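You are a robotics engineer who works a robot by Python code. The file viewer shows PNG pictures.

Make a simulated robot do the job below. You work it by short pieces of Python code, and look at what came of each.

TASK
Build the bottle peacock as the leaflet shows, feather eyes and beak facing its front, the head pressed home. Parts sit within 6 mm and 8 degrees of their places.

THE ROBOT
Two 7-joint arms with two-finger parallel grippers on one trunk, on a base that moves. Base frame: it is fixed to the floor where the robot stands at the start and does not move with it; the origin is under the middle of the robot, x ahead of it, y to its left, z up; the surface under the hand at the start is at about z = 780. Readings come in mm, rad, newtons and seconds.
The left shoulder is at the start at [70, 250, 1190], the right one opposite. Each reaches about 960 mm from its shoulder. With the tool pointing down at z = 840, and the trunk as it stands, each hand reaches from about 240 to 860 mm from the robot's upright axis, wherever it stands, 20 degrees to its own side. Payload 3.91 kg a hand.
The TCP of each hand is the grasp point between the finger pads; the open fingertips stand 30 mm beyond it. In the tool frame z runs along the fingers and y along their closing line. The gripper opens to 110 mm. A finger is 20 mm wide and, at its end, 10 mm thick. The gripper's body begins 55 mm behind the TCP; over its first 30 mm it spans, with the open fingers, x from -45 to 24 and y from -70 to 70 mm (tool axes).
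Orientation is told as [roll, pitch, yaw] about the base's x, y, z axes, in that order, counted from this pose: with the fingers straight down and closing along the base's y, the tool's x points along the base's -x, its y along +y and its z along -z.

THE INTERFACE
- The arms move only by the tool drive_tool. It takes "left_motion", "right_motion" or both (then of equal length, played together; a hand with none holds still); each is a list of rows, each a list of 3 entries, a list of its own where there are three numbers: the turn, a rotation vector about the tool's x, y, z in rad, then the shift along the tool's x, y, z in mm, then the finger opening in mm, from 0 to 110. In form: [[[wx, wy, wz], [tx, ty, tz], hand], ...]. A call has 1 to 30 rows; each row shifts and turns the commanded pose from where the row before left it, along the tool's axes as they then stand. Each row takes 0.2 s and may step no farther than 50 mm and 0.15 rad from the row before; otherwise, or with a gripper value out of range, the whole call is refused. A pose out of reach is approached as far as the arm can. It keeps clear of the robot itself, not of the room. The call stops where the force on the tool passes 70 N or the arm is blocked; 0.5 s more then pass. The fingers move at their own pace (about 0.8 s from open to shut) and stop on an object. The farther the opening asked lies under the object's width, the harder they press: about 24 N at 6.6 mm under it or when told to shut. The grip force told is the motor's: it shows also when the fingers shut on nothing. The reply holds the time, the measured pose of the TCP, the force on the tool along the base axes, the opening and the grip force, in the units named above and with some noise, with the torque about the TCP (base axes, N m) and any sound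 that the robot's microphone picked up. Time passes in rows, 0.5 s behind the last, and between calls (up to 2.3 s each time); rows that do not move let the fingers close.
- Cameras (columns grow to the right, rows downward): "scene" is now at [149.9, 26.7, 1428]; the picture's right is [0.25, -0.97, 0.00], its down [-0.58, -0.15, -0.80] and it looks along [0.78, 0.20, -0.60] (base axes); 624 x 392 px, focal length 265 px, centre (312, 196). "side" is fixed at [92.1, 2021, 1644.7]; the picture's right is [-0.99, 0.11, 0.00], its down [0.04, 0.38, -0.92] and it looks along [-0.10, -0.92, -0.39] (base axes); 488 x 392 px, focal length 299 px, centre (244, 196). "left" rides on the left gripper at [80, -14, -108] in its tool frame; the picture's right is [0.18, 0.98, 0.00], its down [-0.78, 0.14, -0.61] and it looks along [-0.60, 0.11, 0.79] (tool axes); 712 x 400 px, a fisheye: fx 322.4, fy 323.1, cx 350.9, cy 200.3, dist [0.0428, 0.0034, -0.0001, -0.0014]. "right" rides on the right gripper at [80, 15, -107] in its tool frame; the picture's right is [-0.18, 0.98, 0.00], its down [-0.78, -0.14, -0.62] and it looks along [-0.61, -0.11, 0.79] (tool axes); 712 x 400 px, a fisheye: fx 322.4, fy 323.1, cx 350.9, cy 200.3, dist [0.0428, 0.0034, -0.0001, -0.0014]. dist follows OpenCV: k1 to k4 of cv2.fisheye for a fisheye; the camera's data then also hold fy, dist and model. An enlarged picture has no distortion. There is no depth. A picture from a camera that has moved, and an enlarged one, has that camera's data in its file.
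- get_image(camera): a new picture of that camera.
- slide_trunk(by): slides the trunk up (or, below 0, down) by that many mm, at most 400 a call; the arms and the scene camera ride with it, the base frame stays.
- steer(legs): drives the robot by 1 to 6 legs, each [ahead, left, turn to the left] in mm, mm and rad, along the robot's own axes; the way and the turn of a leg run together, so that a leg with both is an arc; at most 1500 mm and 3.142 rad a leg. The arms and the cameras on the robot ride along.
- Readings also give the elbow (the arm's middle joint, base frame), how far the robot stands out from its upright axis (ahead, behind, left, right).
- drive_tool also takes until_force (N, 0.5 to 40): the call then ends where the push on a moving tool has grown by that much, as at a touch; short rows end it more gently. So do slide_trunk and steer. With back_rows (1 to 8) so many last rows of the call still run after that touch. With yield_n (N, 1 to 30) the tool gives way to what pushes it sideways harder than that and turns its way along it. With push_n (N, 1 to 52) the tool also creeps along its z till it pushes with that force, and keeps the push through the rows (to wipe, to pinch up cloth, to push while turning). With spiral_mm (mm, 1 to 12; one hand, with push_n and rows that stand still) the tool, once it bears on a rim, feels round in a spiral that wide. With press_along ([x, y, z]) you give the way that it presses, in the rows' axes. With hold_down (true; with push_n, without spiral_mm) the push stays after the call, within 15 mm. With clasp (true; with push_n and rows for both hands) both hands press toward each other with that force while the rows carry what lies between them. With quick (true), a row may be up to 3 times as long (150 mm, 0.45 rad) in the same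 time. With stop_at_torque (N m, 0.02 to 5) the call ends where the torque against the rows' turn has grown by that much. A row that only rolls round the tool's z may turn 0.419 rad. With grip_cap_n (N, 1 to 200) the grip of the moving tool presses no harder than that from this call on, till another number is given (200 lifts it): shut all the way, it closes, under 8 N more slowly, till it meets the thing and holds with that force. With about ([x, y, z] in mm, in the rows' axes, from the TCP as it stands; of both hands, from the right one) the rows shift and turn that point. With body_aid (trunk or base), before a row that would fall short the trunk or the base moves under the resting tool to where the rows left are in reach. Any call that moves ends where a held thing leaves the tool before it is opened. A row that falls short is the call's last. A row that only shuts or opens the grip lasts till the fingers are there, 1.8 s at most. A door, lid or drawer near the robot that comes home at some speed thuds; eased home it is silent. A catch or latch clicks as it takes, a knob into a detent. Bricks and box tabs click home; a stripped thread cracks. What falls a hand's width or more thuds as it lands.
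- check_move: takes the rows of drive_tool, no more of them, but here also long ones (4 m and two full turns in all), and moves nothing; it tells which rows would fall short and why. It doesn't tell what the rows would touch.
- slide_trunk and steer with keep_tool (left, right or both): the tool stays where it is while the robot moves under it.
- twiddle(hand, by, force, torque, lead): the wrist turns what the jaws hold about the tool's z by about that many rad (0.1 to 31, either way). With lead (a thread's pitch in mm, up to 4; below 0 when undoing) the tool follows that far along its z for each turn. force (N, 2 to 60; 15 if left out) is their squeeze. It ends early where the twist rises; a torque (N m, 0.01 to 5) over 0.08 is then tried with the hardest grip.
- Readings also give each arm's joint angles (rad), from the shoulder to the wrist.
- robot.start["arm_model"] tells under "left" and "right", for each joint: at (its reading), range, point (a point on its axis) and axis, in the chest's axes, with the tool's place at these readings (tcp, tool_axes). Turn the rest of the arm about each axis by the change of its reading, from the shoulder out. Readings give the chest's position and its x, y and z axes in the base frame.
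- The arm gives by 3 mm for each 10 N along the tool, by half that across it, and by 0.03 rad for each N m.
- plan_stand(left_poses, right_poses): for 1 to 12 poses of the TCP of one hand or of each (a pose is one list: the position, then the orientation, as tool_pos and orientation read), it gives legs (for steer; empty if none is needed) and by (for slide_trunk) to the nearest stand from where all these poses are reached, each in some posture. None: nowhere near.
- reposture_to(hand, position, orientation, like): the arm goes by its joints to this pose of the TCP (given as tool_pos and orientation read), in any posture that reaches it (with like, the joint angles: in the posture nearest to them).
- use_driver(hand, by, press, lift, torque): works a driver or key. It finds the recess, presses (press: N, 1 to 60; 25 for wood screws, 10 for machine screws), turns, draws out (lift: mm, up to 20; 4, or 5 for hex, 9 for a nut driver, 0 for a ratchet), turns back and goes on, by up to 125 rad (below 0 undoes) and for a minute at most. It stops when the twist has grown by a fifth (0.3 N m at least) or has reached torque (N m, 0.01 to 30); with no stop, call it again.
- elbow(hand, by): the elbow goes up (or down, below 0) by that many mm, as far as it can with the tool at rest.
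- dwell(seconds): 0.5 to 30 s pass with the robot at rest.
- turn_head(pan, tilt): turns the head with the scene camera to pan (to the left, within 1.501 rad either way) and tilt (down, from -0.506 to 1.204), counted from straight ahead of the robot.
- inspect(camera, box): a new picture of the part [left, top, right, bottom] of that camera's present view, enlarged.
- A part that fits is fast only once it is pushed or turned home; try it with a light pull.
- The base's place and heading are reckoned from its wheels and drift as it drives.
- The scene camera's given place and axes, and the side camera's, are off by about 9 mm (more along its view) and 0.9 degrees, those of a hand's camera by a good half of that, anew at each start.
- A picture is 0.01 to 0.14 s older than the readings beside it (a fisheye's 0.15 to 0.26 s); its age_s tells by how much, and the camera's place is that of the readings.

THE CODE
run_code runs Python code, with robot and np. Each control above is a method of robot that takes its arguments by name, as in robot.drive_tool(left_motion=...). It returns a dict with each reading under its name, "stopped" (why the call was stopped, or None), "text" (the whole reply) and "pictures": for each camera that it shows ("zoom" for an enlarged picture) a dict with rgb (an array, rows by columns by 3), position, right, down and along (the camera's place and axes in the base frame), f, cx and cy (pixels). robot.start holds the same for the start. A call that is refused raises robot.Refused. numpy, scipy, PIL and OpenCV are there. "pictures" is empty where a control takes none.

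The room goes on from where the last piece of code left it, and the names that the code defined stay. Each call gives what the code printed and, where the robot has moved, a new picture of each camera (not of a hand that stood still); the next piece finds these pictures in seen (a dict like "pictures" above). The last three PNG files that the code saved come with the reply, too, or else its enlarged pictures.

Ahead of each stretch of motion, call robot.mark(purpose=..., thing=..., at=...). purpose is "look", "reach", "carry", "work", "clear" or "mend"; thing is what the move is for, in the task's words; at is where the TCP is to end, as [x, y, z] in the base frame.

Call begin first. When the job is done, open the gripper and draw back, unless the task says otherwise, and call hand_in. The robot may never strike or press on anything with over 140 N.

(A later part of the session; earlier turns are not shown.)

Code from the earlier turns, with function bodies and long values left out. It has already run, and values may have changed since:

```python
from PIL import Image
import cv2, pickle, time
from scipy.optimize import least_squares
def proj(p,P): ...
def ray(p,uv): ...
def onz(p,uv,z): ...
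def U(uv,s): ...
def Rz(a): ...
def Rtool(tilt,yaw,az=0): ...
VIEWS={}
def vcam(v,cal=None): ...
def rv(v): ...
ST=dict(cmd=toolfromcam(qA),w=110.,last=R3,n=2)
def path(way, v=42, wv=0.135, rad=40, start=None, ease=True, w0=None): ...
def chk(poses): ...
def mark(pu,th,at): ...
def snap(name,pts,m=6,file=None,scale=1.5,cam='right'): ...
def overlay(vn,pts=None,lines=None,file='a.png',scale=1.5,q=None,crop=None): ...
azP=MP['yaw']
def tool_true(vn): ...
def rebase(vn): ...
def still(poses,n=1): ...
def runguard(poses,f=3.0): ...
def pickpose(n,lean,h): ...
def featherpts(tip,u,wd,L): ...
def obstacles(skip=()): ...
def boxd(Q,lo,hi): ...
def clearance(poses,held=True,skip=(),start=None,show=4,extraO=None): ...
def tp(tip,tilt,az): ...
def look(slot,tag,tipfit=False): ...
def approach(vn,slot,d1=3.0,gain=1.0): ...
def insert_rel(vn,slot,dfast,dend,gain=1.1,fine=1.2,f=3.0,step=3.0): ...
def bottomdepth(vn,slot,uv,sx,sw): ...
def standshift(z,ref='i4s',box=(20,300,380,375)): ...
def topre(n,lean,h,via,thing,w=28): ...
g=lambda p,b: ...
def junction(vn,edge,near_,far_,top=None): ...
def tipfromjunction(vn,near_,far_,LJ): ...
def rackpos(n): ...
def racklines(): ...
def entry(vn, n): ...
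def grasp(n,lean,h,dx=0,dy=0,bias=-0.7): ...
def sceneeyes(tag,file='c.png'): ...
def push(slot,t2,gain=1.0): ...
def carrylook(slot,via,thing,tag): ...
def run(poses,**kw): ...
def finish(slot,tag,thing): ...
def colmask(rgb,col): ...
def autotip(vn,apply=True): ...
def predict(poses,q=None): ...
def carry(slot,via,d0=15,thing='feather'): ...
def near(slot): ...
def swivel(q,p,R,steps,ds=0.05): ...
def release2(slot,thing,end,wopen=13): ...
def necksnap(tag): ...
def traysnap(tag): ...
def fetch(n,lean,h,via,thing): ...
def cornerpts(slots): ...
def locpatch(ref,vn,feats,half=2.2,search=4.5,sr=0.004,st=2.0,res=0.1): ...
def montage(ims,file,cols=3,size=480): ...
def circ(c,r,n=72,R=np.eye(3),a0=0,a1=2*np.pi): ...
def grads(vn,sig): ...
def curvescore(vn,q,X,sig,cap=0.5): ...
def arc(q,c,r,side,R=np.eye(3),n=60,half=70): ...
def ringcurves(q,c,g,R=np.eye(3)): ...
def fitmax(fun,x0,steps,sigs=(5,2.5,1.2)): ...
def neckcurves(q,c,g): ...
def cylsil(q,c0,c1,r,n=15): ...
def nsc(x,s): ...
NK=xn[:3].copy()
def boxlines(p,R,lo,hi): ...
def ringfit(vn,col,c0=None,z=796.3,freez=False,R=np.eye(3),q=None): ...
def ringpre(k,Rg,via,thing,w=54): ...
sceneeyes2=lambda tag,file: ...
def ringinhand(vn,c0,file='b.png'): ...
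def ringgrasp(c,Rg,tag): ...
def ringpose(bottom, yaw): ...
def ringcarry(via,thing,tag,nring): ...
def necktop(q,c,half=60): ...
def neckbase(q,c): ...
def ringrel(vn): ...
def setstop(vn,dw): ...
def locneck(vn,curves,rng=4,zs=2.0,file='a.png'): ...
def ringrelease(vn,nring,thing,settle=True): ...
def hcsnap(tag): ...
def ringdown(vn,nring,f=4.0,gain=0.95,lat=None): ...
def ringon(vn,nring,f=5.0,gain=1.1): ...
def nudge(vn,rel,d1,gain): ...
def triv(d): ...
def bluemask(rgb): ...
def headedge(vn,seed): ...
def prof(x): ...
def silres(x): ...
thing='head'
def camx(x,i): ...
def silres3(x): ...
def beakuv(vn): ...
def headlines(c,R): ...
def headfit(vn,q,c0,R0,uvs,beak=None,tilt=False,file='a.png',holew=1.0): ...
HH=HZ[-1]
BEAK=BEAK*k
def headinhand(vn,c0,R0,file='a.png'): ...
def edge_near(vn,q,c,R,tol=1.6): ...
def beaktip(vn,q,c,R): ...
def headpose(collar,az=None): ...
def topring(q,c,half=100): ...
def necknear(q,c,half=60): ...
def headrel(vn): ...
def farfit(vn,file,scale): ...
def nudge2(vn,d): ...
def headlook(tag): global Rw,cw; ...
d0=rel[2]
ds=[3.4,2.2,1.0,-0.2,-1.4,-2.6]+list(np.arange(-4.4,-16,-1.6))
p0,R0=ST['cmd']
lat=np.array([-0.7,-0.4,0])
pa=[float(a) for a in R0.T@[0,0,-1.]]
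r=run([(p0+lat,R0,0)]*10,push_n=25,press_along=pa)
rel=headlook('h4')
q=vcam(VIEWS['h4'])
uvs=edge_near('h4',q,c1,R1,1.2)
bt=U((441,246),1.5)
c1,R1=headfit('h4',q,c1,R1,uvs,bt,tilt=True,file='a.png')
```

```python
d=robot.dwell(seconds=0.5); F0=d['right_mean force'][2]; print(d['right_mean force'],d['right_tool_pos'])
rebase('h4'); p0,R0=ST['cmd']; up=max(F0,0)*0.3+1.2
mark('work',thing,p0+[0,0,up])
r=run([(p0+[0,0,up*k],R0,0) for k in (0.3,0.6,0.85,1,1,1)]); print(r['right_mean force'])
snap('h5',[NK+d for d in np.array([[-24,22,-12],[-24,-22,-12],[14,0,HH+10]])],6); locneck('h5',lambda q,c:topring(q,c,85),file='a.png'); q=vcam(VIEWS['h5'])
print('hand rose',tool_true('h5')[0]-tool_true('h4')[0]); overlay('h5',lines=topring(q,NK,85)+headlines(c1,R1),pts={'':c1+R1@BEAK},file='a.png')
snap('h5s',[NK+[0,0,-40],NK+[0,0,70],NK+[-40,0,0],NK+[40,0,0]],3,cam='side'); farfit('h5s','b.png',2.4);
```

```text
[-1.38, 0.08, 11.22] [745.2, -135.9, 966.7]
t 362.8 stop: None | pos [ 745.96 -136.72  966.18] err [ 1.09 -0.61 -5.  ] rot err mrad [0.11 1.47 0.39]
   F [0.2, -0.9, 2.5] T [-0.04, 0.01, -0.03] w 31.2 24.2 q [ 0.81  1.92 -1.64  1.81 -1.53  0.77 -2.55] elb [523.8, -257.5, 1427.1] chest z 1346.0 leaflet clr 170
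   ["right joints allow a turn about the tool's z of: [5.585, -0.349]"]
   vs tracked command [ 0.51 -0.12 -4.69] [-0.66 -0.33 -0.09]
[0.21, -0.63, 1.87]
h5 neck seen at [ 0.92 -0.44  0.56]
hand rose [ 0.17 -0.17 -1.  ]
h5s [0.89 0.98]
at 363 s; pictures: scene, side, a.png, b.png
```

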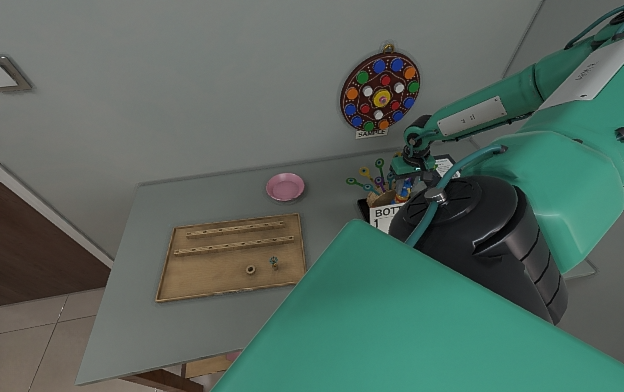

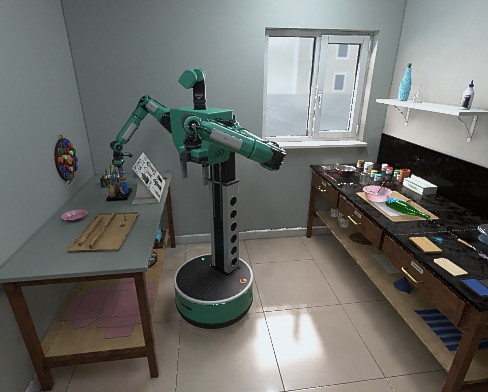

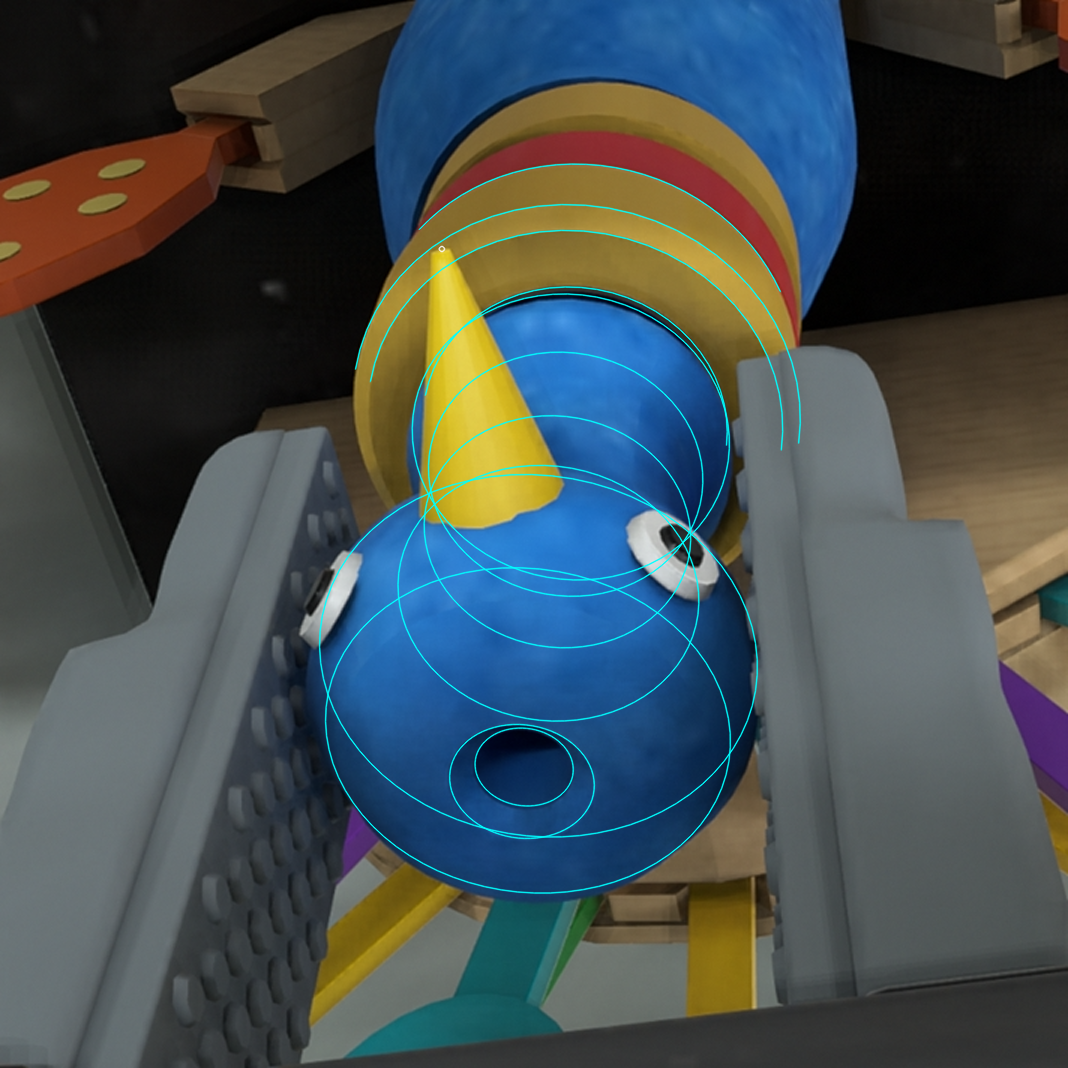

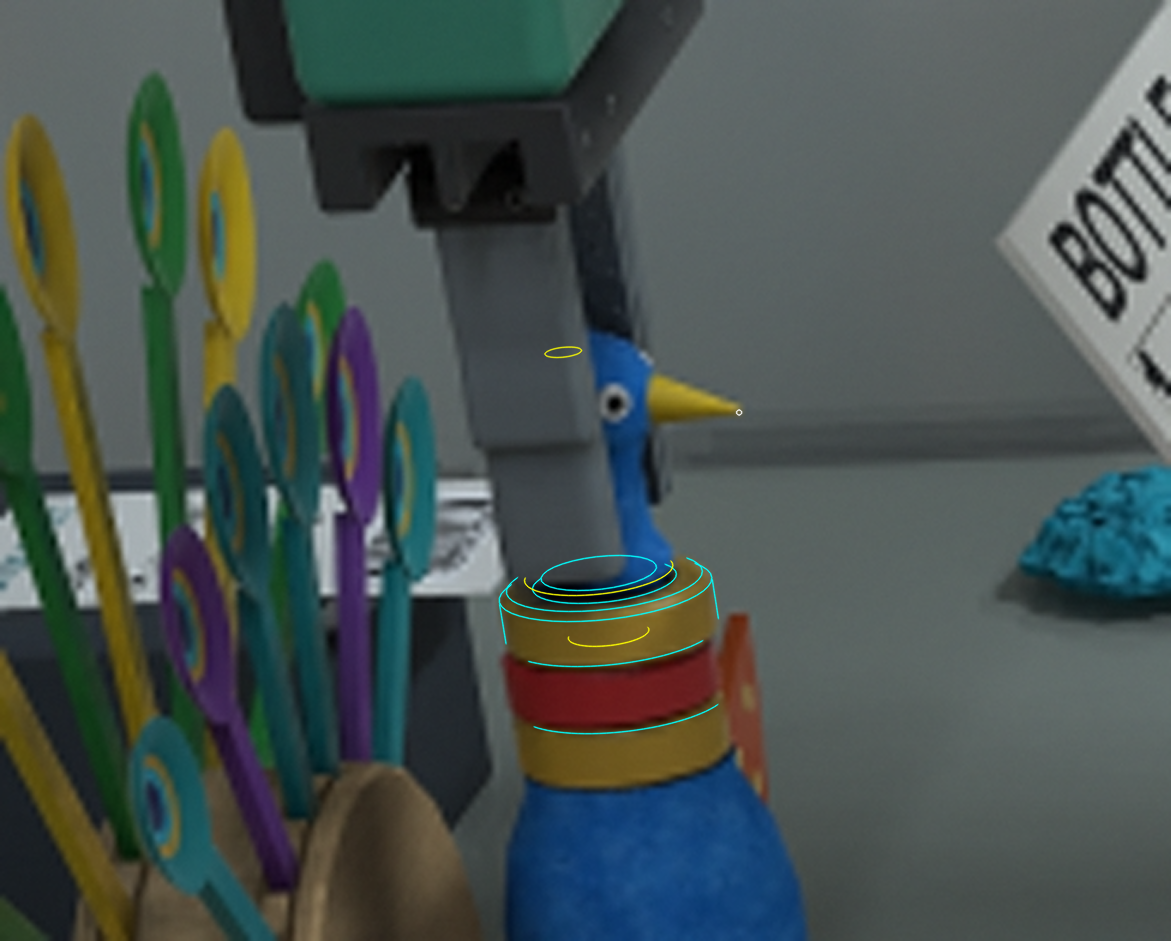

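```python
p0,R0=ST['cmd']; mark('work',thing,ST['meas'][0])
r=run([(p0+[0,0,3.1*k],R0,0) for k in (0.5,1,1,1)]); print(r['right_mean force'])
snap('h6',[NK+d for d in np.array([[-24,22,-12],[-24,-22,-12],[14,0,HH+10]])],6); locneck('h6',lambda q,c:topring(q,c,85),file='a.png'); q=vcam(VIEWS['h6'])
print('hand rose',tool_true('h6')[0]-tool_true('h5')[0]); overlay('h6',lines=topring(q,NK,85)+headlines(c1,R1),pts={'':c1+R1@BEAK},file='a.png')
snap('h6s',[NK+[0,0,-40],NK+[0,0,70],NK+[-40,0,0],NK+[40,0,0]],3,cam='side'); farfit('h6s','b.png',2.4)
snap('kS',[[633,280,783],[633,304,783],[633,280,845],[633,304,845]],8,'c.png',1.5,cam='scene');
```

```text
t 363.8 stop: None | pos [ 746.4  -137.39  966.52] err [ 1.53 -1.28 -7.76] rot err mrad [3.51 4.05 1.27]
   F [-0.9, 1.9, -6.2] T [0.09, -0.01, -0.01] w 31.2 24.4 q [ 0.81  1.93 -1.64  1.81 -1.52  0.77 -2.56] elb [521.9, -254.4, 1429.1] chest z 1344.8 leaflet clr 170
   ["right joints allow a turn about the tool's z of: [5.585, -0.349]"]
   vs tracked command [ 0.82 -0.75 -6.28] [2.91 2.34 0.81]
[-1.63, 1.66, -5.68]
h6 neck seen at [ 0.99 -0.93  0.78]
hand rose [ 0.37 -0.17  0.12]
h6s [0.89 0.99]
at 364 s; pictures: scene, side, a.png, b.png, c.png
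```

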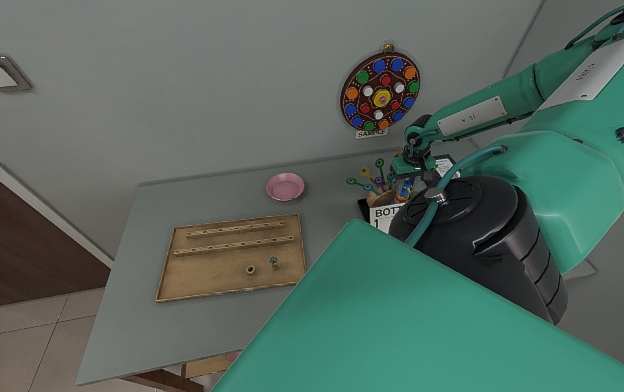

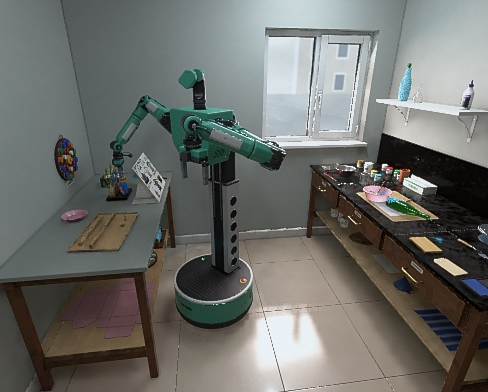

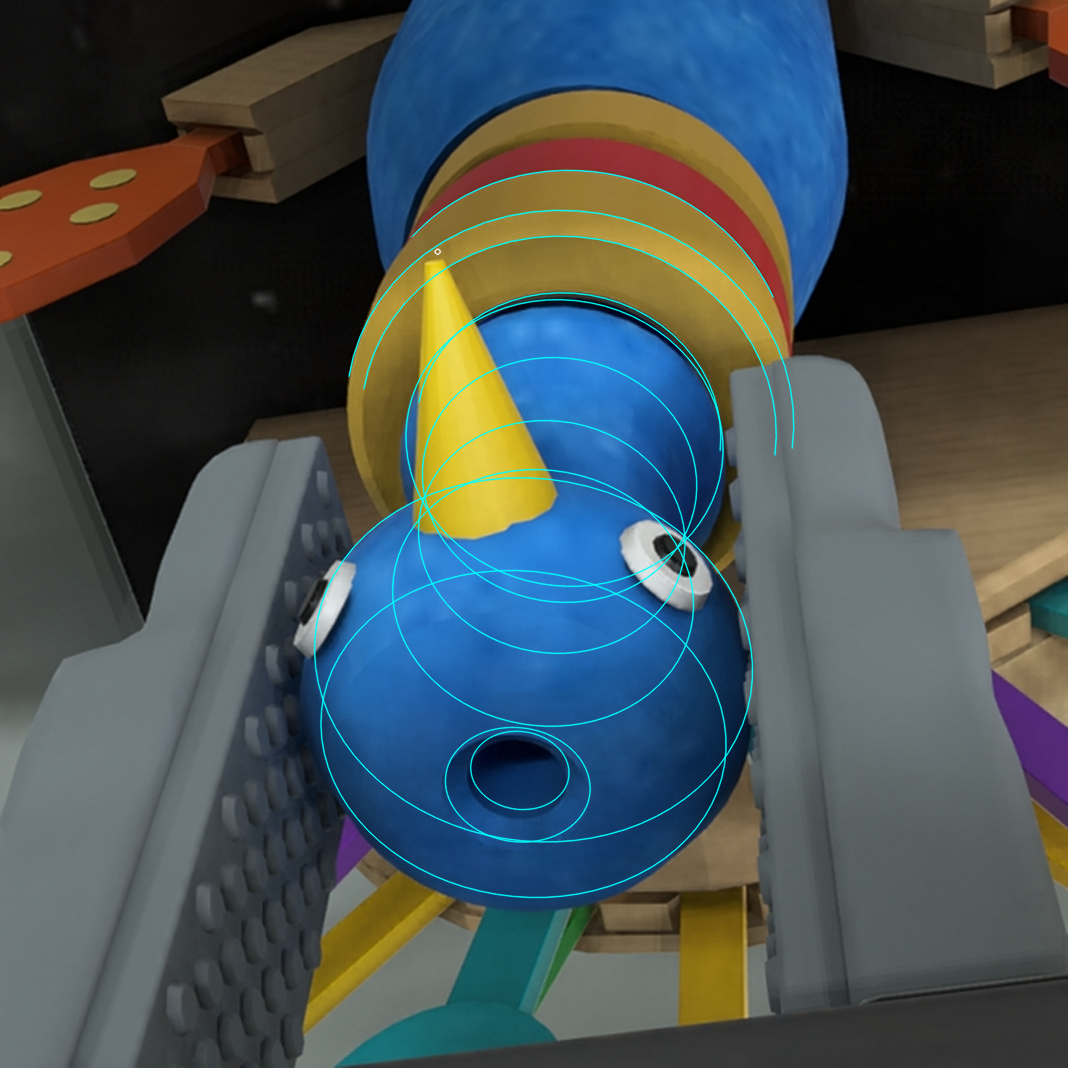

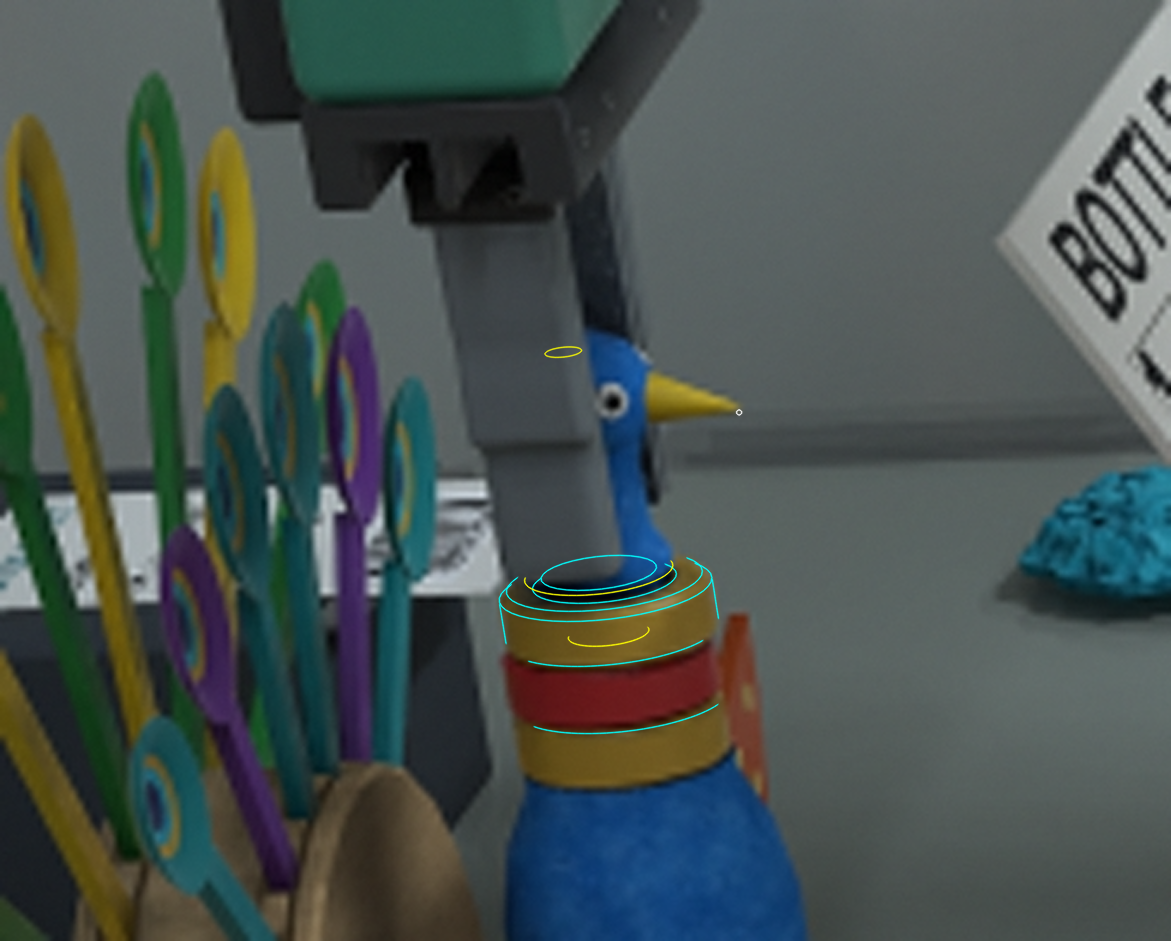

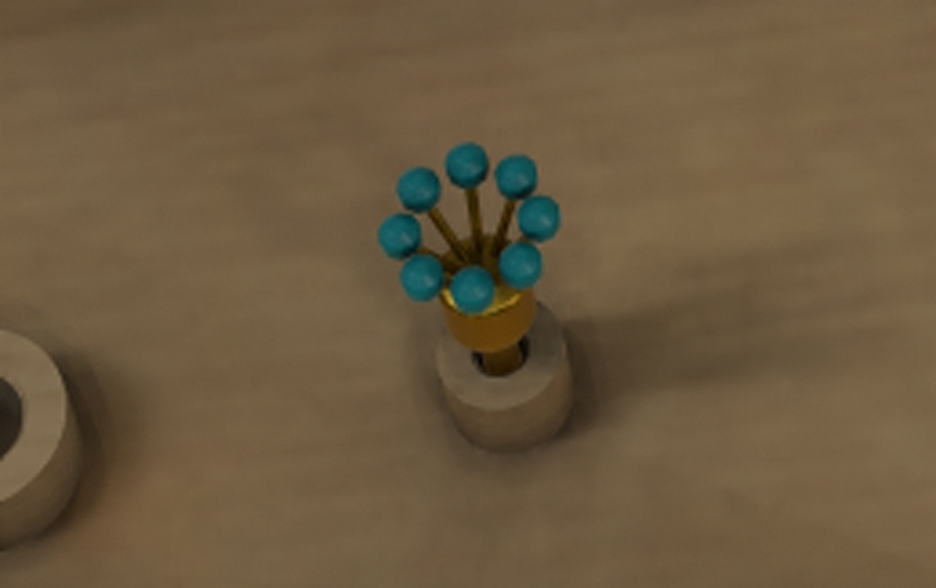

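```python
BD={'hpK':np.array([(309,328),(412,349),(486,422),(491,505),(424,547),(326,529),(251,460),(240,376)],float),
'hgK':np.array([U(a,1.5) for a in [(473,445),(620,472),(729,570),(737,679),(645,733),(509,710),(400,620),(379,508)]]),
'kS':np.array([U(a,1.5) for a in [(472,290),(421,277),(400,236),(419,189),(467,164),(516,176),(538,217),(520,265)]]),
'hC1K':np.array([(367,341),(443,380),(485,433),(466,473),(399,471),(329,435),(284,382),(294,339)],float)}
kv=list(BD); KQ={v:vcam(VIEWS[v]) for v in kv}
def beads(c,R,rb): a=np.arange(8)*np.pi/4; return c+np.c_[rb*np.cos(a),rb*np.sin(a),0*a]@R.T
def kcam(x,i):
    q=dict(KQ[kv[i]]); q['position']=q['position']+x[7+3*i:10+3*i]; return q
def kres(x):
    B=beads(x[:3],rv(np.r_[x[3:5],0])@Rz(x[5]),x[6]); out=[]
    for i,v in enumerate(kv):
        q=kcam(x,i); uv=proj(q,B); d=BD[v][:,None]-uv[None]; d=d-(BD[v].mean(0)-uv.mean(0)); j=np.linalg.norm(d,axis=2).argmin(1); out.append((BD[v]-uv[j]).ravel()/1.5)
    return np.concatenate(out+[x[7:]/1.0])
best=min((least_squares(kres,np.r_[635,292,834,0,0,ph,9,np.zeros(12)],x_scale=[1,1,1,.02,.02,3,.3]+[1]*12) for ph in (0,15,30)),key=lambda s:s.cost); x=best.x; KX=x.copy()
print(x[:3],'tilt',np.degrees(x[3:5]),'phase',x[5],'ring r',x[6],x[7:].reshape(-1,3),np.sqrt(np.mean(best.fun**2)))
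Rk=rv(np.r_[x[3:5],0])@Rz(x[5]); Ck=x[:3]
for v,f in [('hgK','a.png'),('hC1K','b.png')]:
    q=kcam(x,kv.index(v)); z=Rk[:,2]
    overlay(v,lines=[circ(Ck-z*d,r_,R=Rk) for d,r_ in [(15,6),(27,6)]]+[(circ(np.r_[Ck[:2],zz],8.5),(255,0,0)) for zz in (784,798)],pts={str(i):b for i,b in enumerate(beads(Ck,Rk,x[6]))},file=f,q=q)
import os; print([f for f in os.listdir('.') if f.endswith('.png')]); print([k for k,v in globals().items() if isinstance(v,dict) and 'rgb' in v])
```

```text
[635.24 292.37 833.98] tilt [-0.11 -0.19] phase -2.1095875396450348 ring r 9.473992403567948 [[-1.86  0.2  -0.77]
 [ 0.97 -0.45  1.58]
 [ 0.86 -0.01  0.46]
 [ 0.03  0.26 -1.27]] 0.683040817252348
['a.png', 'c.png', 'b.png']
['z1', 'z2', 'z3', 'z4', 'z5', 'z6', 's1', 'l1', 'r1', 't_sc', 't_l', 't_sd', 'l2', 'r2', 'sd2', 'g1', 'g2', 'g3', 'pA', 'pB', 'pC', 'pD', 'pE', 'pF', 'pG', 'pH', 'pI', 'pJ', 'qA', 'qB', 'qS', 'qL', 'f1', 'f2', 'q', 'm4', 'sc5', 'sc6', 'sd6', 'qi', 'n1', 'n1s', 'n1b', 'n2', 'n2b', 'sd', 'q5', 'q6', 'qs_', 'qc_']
at 364 s; pictures: a.png, b.png
```

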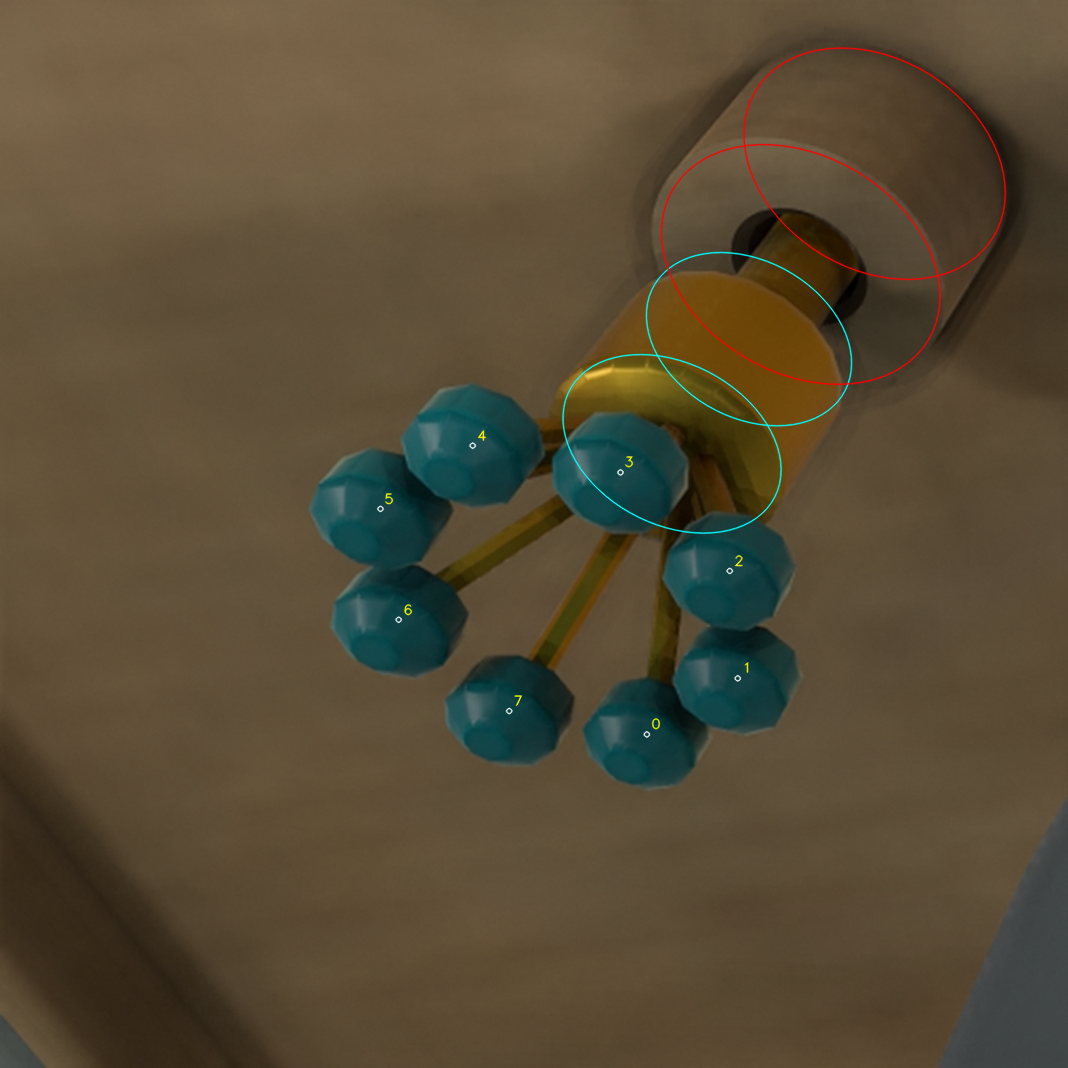

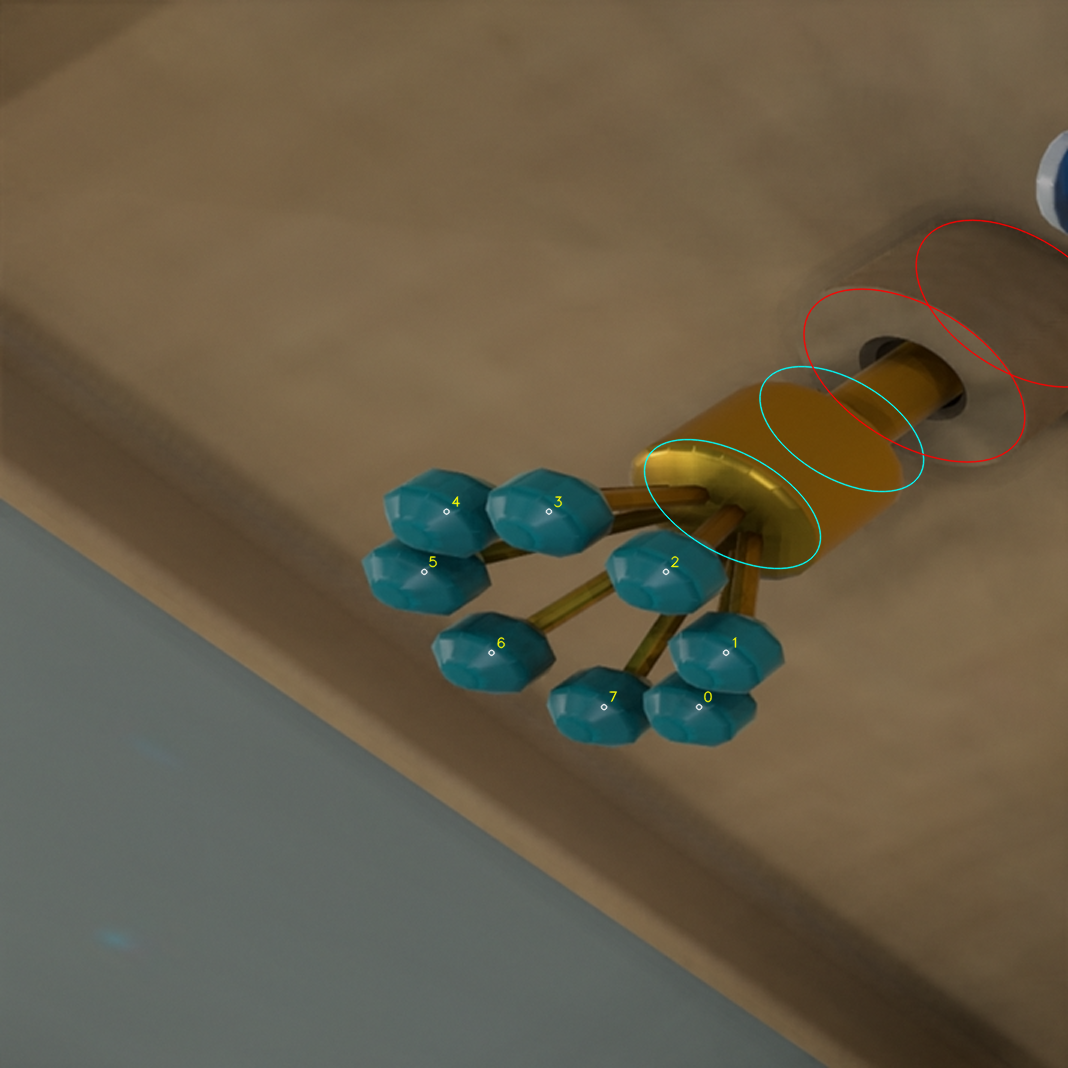

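```python
ks=['z1','z2','z3','z4','z5','z6']; print([globals()[k]['rgb'].shape for k in ks])
def mont2(ims,file,cols=2,h=440):
    ims=[cv2.resize(a,(int(a.shape[1]*h/a.shape[0]),h),interpolation=cv2.INTER_CUBIC) for a in ims]; W=max(a.shape[1] for a in ims)
    ims=[np.pad(a,((0,0),(0,W-a.shape[1]),(0,0))) for a in ims]
    while len(ims)%cols: ims.append(np.zeros_like(ims[0]))
    Image.fromarray(np.vstack([np.hstack(ims[i:i+cols]) for i in range(0,len(ims),cols)])).save(file)
mont2([globals()[k]['rgb'] for k in ks],'a.png')
```

```text
[(392, 624, 3), (392, 624, 3), (392, 624, 3), (392, 624, 3), (392, 624, 3), (392, 624, 3)]
at 364 s; pictures: a.png
```

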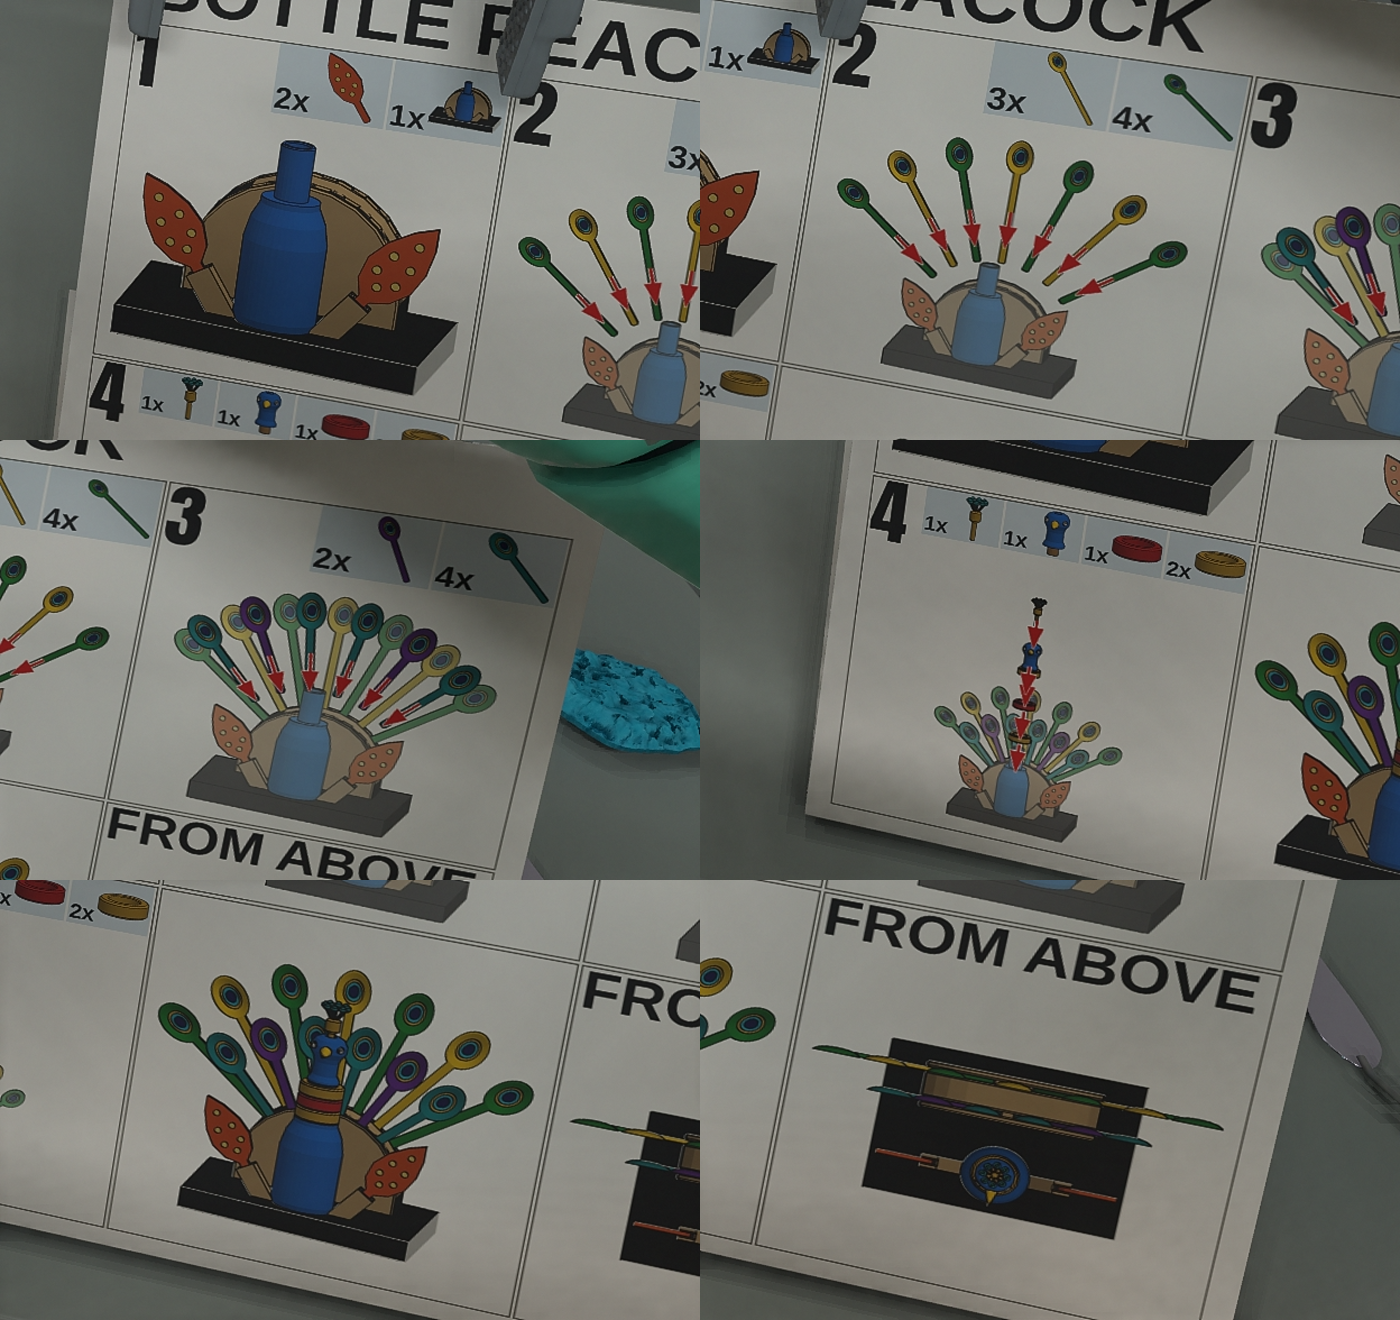

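```python
rebase('h6'); p0,R0=ST['cmd']; p0=p0+[0,0,3]; ST['cmd']=(p0,R0); ST['tc']=(ST['meas'][0]+[0,0,3],ST['meas'][1]); ST['tcw']=1
top=np.r_[NK[:2],NK[2]+HH+30+14]
mark('clear',thing,top)
r=run([(p0-[0,0,2],R0,48)]+[(p0+(top-p0)*k,R0,48) for k in (0.1,0.4,0.75,1)]); ST['cmd']=ST['tc']
snap('h7',[NK+d for d in np.array([[-24,22,-12],[-24,-22,-12],[14,0,HH+10]])],6); locneck('h7',lambda q,c:topring(q,c,85),file='b.png'); q=vcam(VIEWS['h7'])
uvs=edge_near('h7',q,c1,R1,1.2); c7,R7=headfit('h7',q,c1,R1,uvs,None,tilt=True,file='b.png'); print('collar from neck top',c7-NK,'lean',np.degrees(R7[:2,2]))
snap('h7s',[NK+[0,0,-40],NK+[0,0,70],NK+[-40,0,0],NK+[40,0,0]],3,cam='side'); farfit('h7s','c.png',2.4)
thing='crest'
Rk_=Rtool(0,-24.6); pre=Ck+[0,0,3+30+9]
poses=still(path([([745,-90,1022],Rtool(0,0),44),([742,150,1000],Rtool(0,-14),42),([660,268,935],Rk_,40),(pre+[0,-3,22],Rk_,40),(pre,Rk_,40)],rad=40),2)
t=chk(poses); cl=clearance(poses,held=False); pr=predict(poses+[(Ck+[0,0,7],Rk_,30)]); print(len(poses),pr)
if 'every row' in t and cl>5 and pr[-1]>95:
    mark('reach',thing,Ck+[0,0,7]); r=run(poses); ST['cmd']=ST['meas']
    snap('kp',[Ck+[-14,0,-50],Ck+[14,0,3],Ck+[0,16,0],Ck+[0,-16,0]],6); overlay('kp',pts={str(i):b for i,b in enumerate(beads(Ck,Rk,KX[6]))},file='a.png')
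```

```text
t 365.3 stop: None | pos [ 745.86 -138.65 1016.62] err [ 1.11 -1.89 -0.  ] rot err mrad [-1.99  0.28 -0.57]
   F [-0.1, 0.6, 0.7] T [0.0, 0.0, -0.02] w 48.3 0.0 q [ 0.81  2.01 -1.55  1.86 -1.47  0.86 -2.6 ] elb [497.6, -261.9, 1449.1] chest z 1345.0 leaflet clr 207
   ["right joints allow a turn about the tool's z of: [5.585, -0.349]"]
   vs tracked command [ 0.12 -0.95 -0.79] [-1.99  0.28 -0.57]
h7 neck seen at [ 0.21 -0.49  1.13]
h7 head collar [ 743.94 -136.56  928.11] rot deg [ 0.37  0.73 -0.  ] hole off [ 0.01 -0.07] med res 0.36
collar from neck top [-0.81  0.2   1.13] lean [ 1.39 -0.24]
h7s [1.   0.93]
clearance [(48.2, ('tip+', 'F3'), 0), (48.7, ('tip-', 'F4'), 0), (48.9, ('tip-', 'F3'), 1), (52.1, ('tip+', 'F2'), 1)]
16 (array([ 0.72,  1.  , -1.38,  1.87, -2.18,  1.21, -1.01]), array([ 663.,  -49., 1172.]), 98, 98)
t 369.2 stop: None | pos [633.34 290.92 877.64] err [-1.9  -1.45  1.66] rot err mrad [-6.6   1.07  2.86]
   F [0.5, 0.5, 0.1] T [0.0, 0.02, 0.0] w 40.0 0.1 q [ 0.78  1.05 -1.39  1.97 -2.14  1.26 -0.99] elb [669.9, -56.0, 1192.8] chest z 1344.5 leaflet clr 119
   ["right joints allow a turn about the tool's z of: [4.712, -2.094]"]
   vs tracked command [-1.9  -1.45  1.66] [-6.6   1.07  2.86]
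at 369 s; pictures: scene, right, side, b.png, c.png, a.png
```

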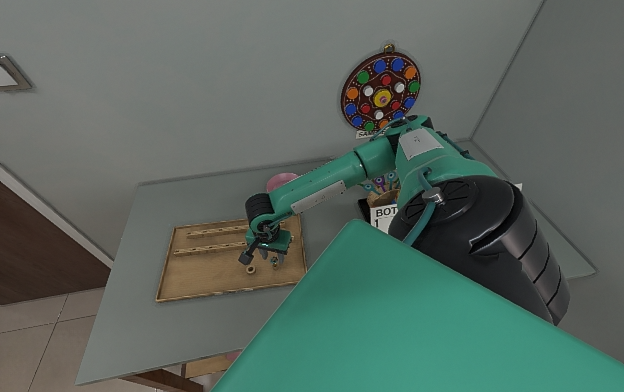

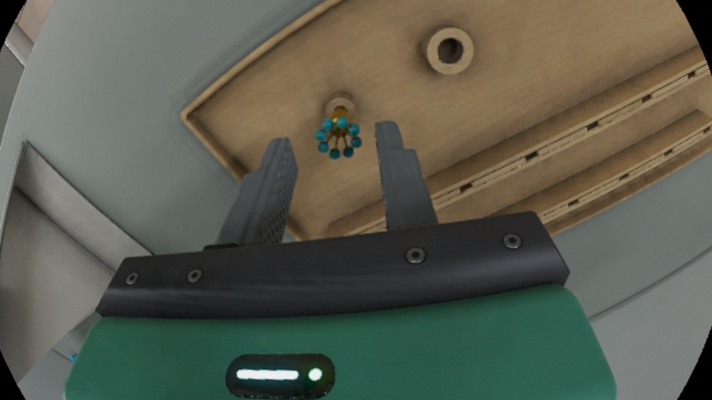

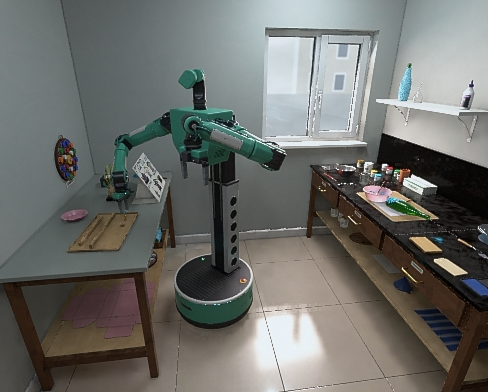

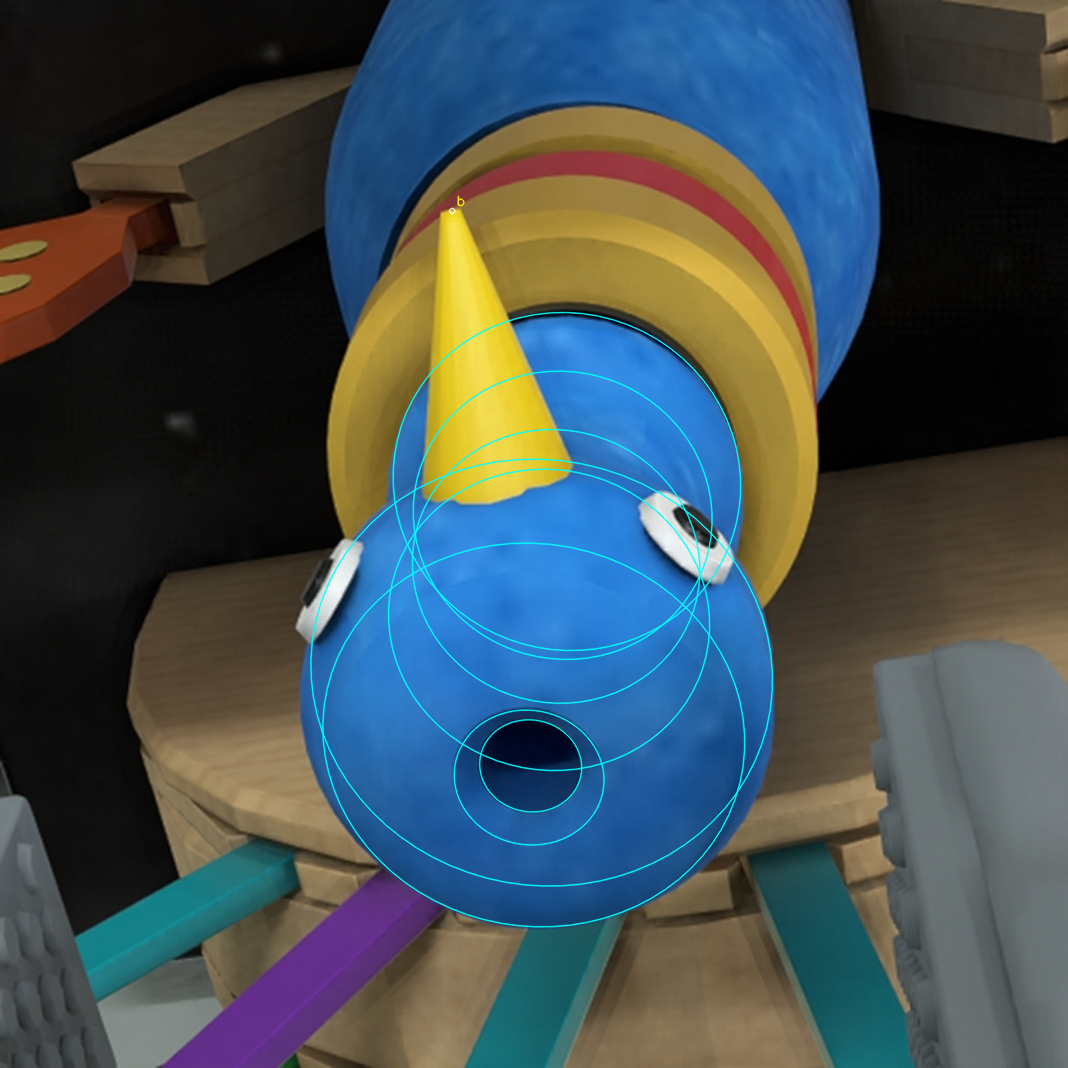

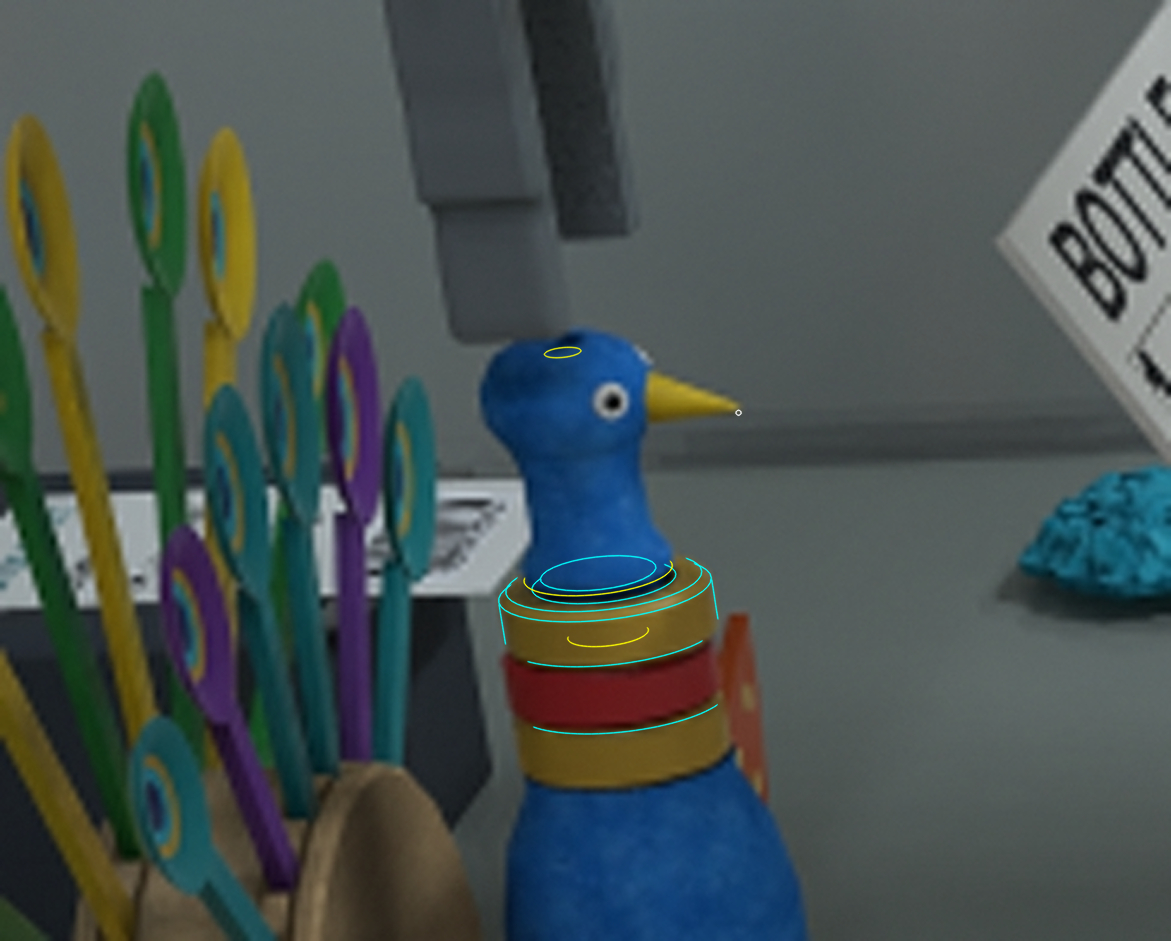

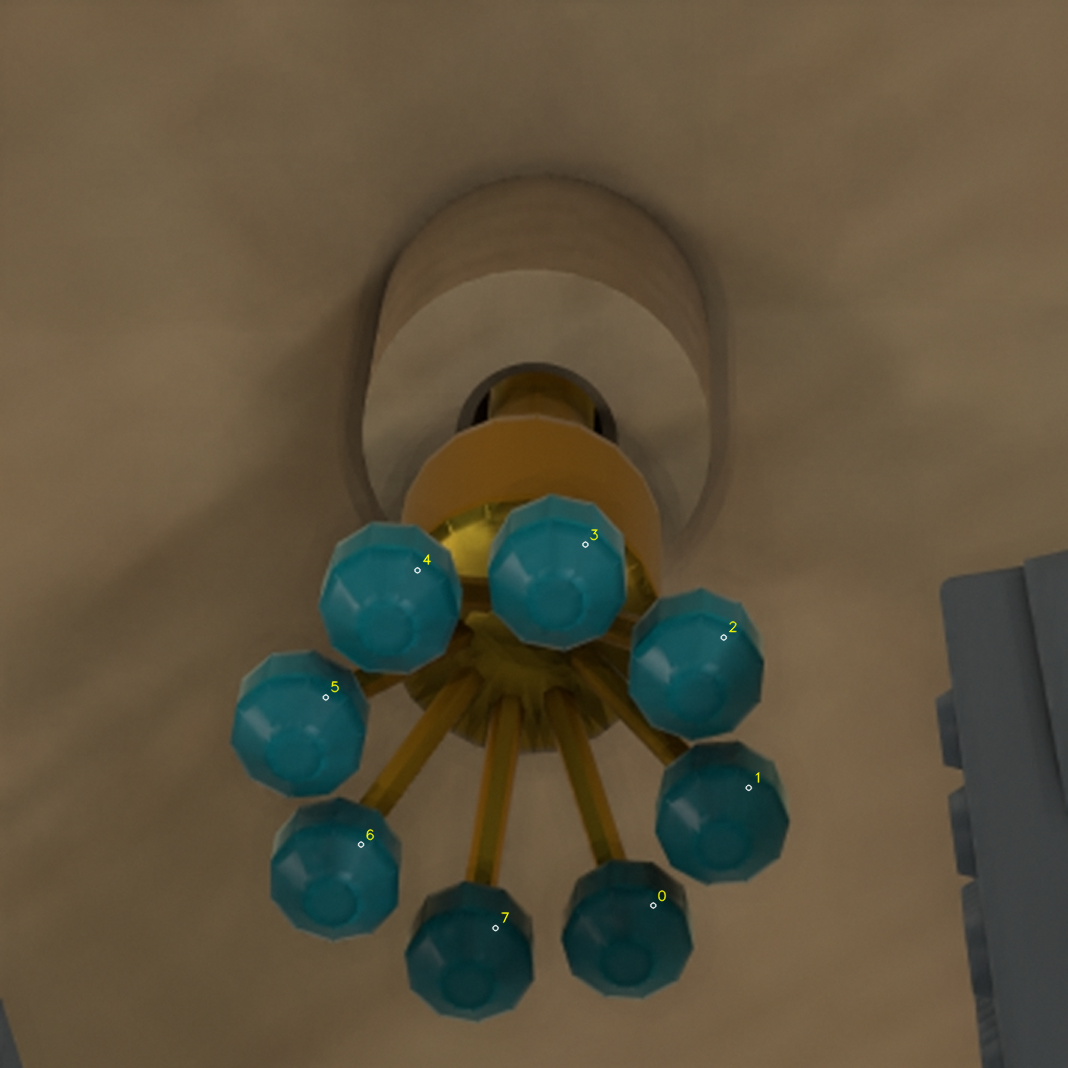

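```python
RB=KX[6]
def tealedge(vn):
    hsv=cv2.cvtColor(cv2.GaussianBlur(VIEWS[vn]['p']['rgb'],(0,0),0.8),cv2.COLOR_RGB2HSV).astype(float); H=hsv[...,0]*2
    m=cv2.morphologyEx(((H>150)&(H<204)&(hsv[...,1]>70)).astype(np.uint8),cv2.MORPH_OPEN,np.ones((5,5)))
    return np.vstack([a[:,0] for a in cv2.findContours(m,cv2.RETR_LIST,cv2.CHAIN_APPROX_NONE)[0] if len(a)>60])[::4].astype(float)
def crestlines(q,c,R):
    z=R[:,2]; out=[]
    for b in beads(c,R,RB):
        d=(b-q['position'])/np.linalg.norm(b-q['position']); e=np.cross(d,[0.3,0.9,0.1]); e/=np.linalg.norm(e); out.append(circ(b,3.0,24,np.c_[e,np.cross(d,e),d]))
    return out+pinlines(q,c,R)
KG=dict(hb=25.3,hr=6.4,pr=2.7,pl=49.0)
def pinlines(q,c,R,tip=True):
    z=R[:,2]; return [arc(q,c-KG['hb']*z,KG['hr'],'near',R,half=75)]+(cylsil(q,c-(KG['hb']+12)*z,c-(KG['pl']-1)*z,KG['pr'])+[arc(q,c-KG['pl']*z,KG['pr'],'near',R,half=75)] if tip else [])
def crestfit(vn,q,c0,R0,tilt=0.1,file='a.png',gate=2.0,rb=None):
    P=tealedge(vn); D=np.array([ray(q,uv)[1] for uv in P]); k=q['f']/np.linalg.norm(q['position']-c0)
    def dist(x):
        B=beads(c0+x[:3],R0@rv(x[3:6]),RB)-q['position']; return np.linalg.norm(np.cross(D[:,None],B[None]),axis=2).min(1)-x[6]
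    x=np.r_[np.zeros(6),3.0]; sel=np.abs(dist(x))<gate
    for loss in ('soft_l1','cauchy'):
        x=least_squares(lambda x:np.r_[dist(x)[sel]*k/2,x[3:5]/tilt,(x[6]-3)/0.1],x,loss=loss,x_scale=[1,1,1,.02,.02,.02,.1]).x; sel=np.abs(dist(x))<0.6
    c,R=c0+x[:3],R0@rv(x[3:6]); print(vn,'beads centre',c,'rot deg',np.degrees(x[3:6]),'r',x[6].round(2),'n',sel.sum(),'rms',np.sqrt(np.mean(dist(x)[sel]**2)).round(2))
    overlay(vn,lines=crestlines(q,c,R),file=file,q=q); return c,R
q=vcam(VIEWS['kp']); c0=onz(q,U((512,765),1.5),834.); kc,kR=crestfit('kp',q,c0,Rz(-2.1),tilt=0.003)
print(ST['meas'][0],ST['tc'][0])
```

```text
kp beads centre [635.82 290.51 833.59] rot deg [0.04 0.02 0.02] r 2.94 n 523 rms 0.14
[633.34 290.92 877.64] [634.61 291.88 876.53]
at 369 s; pictures: a.png
```

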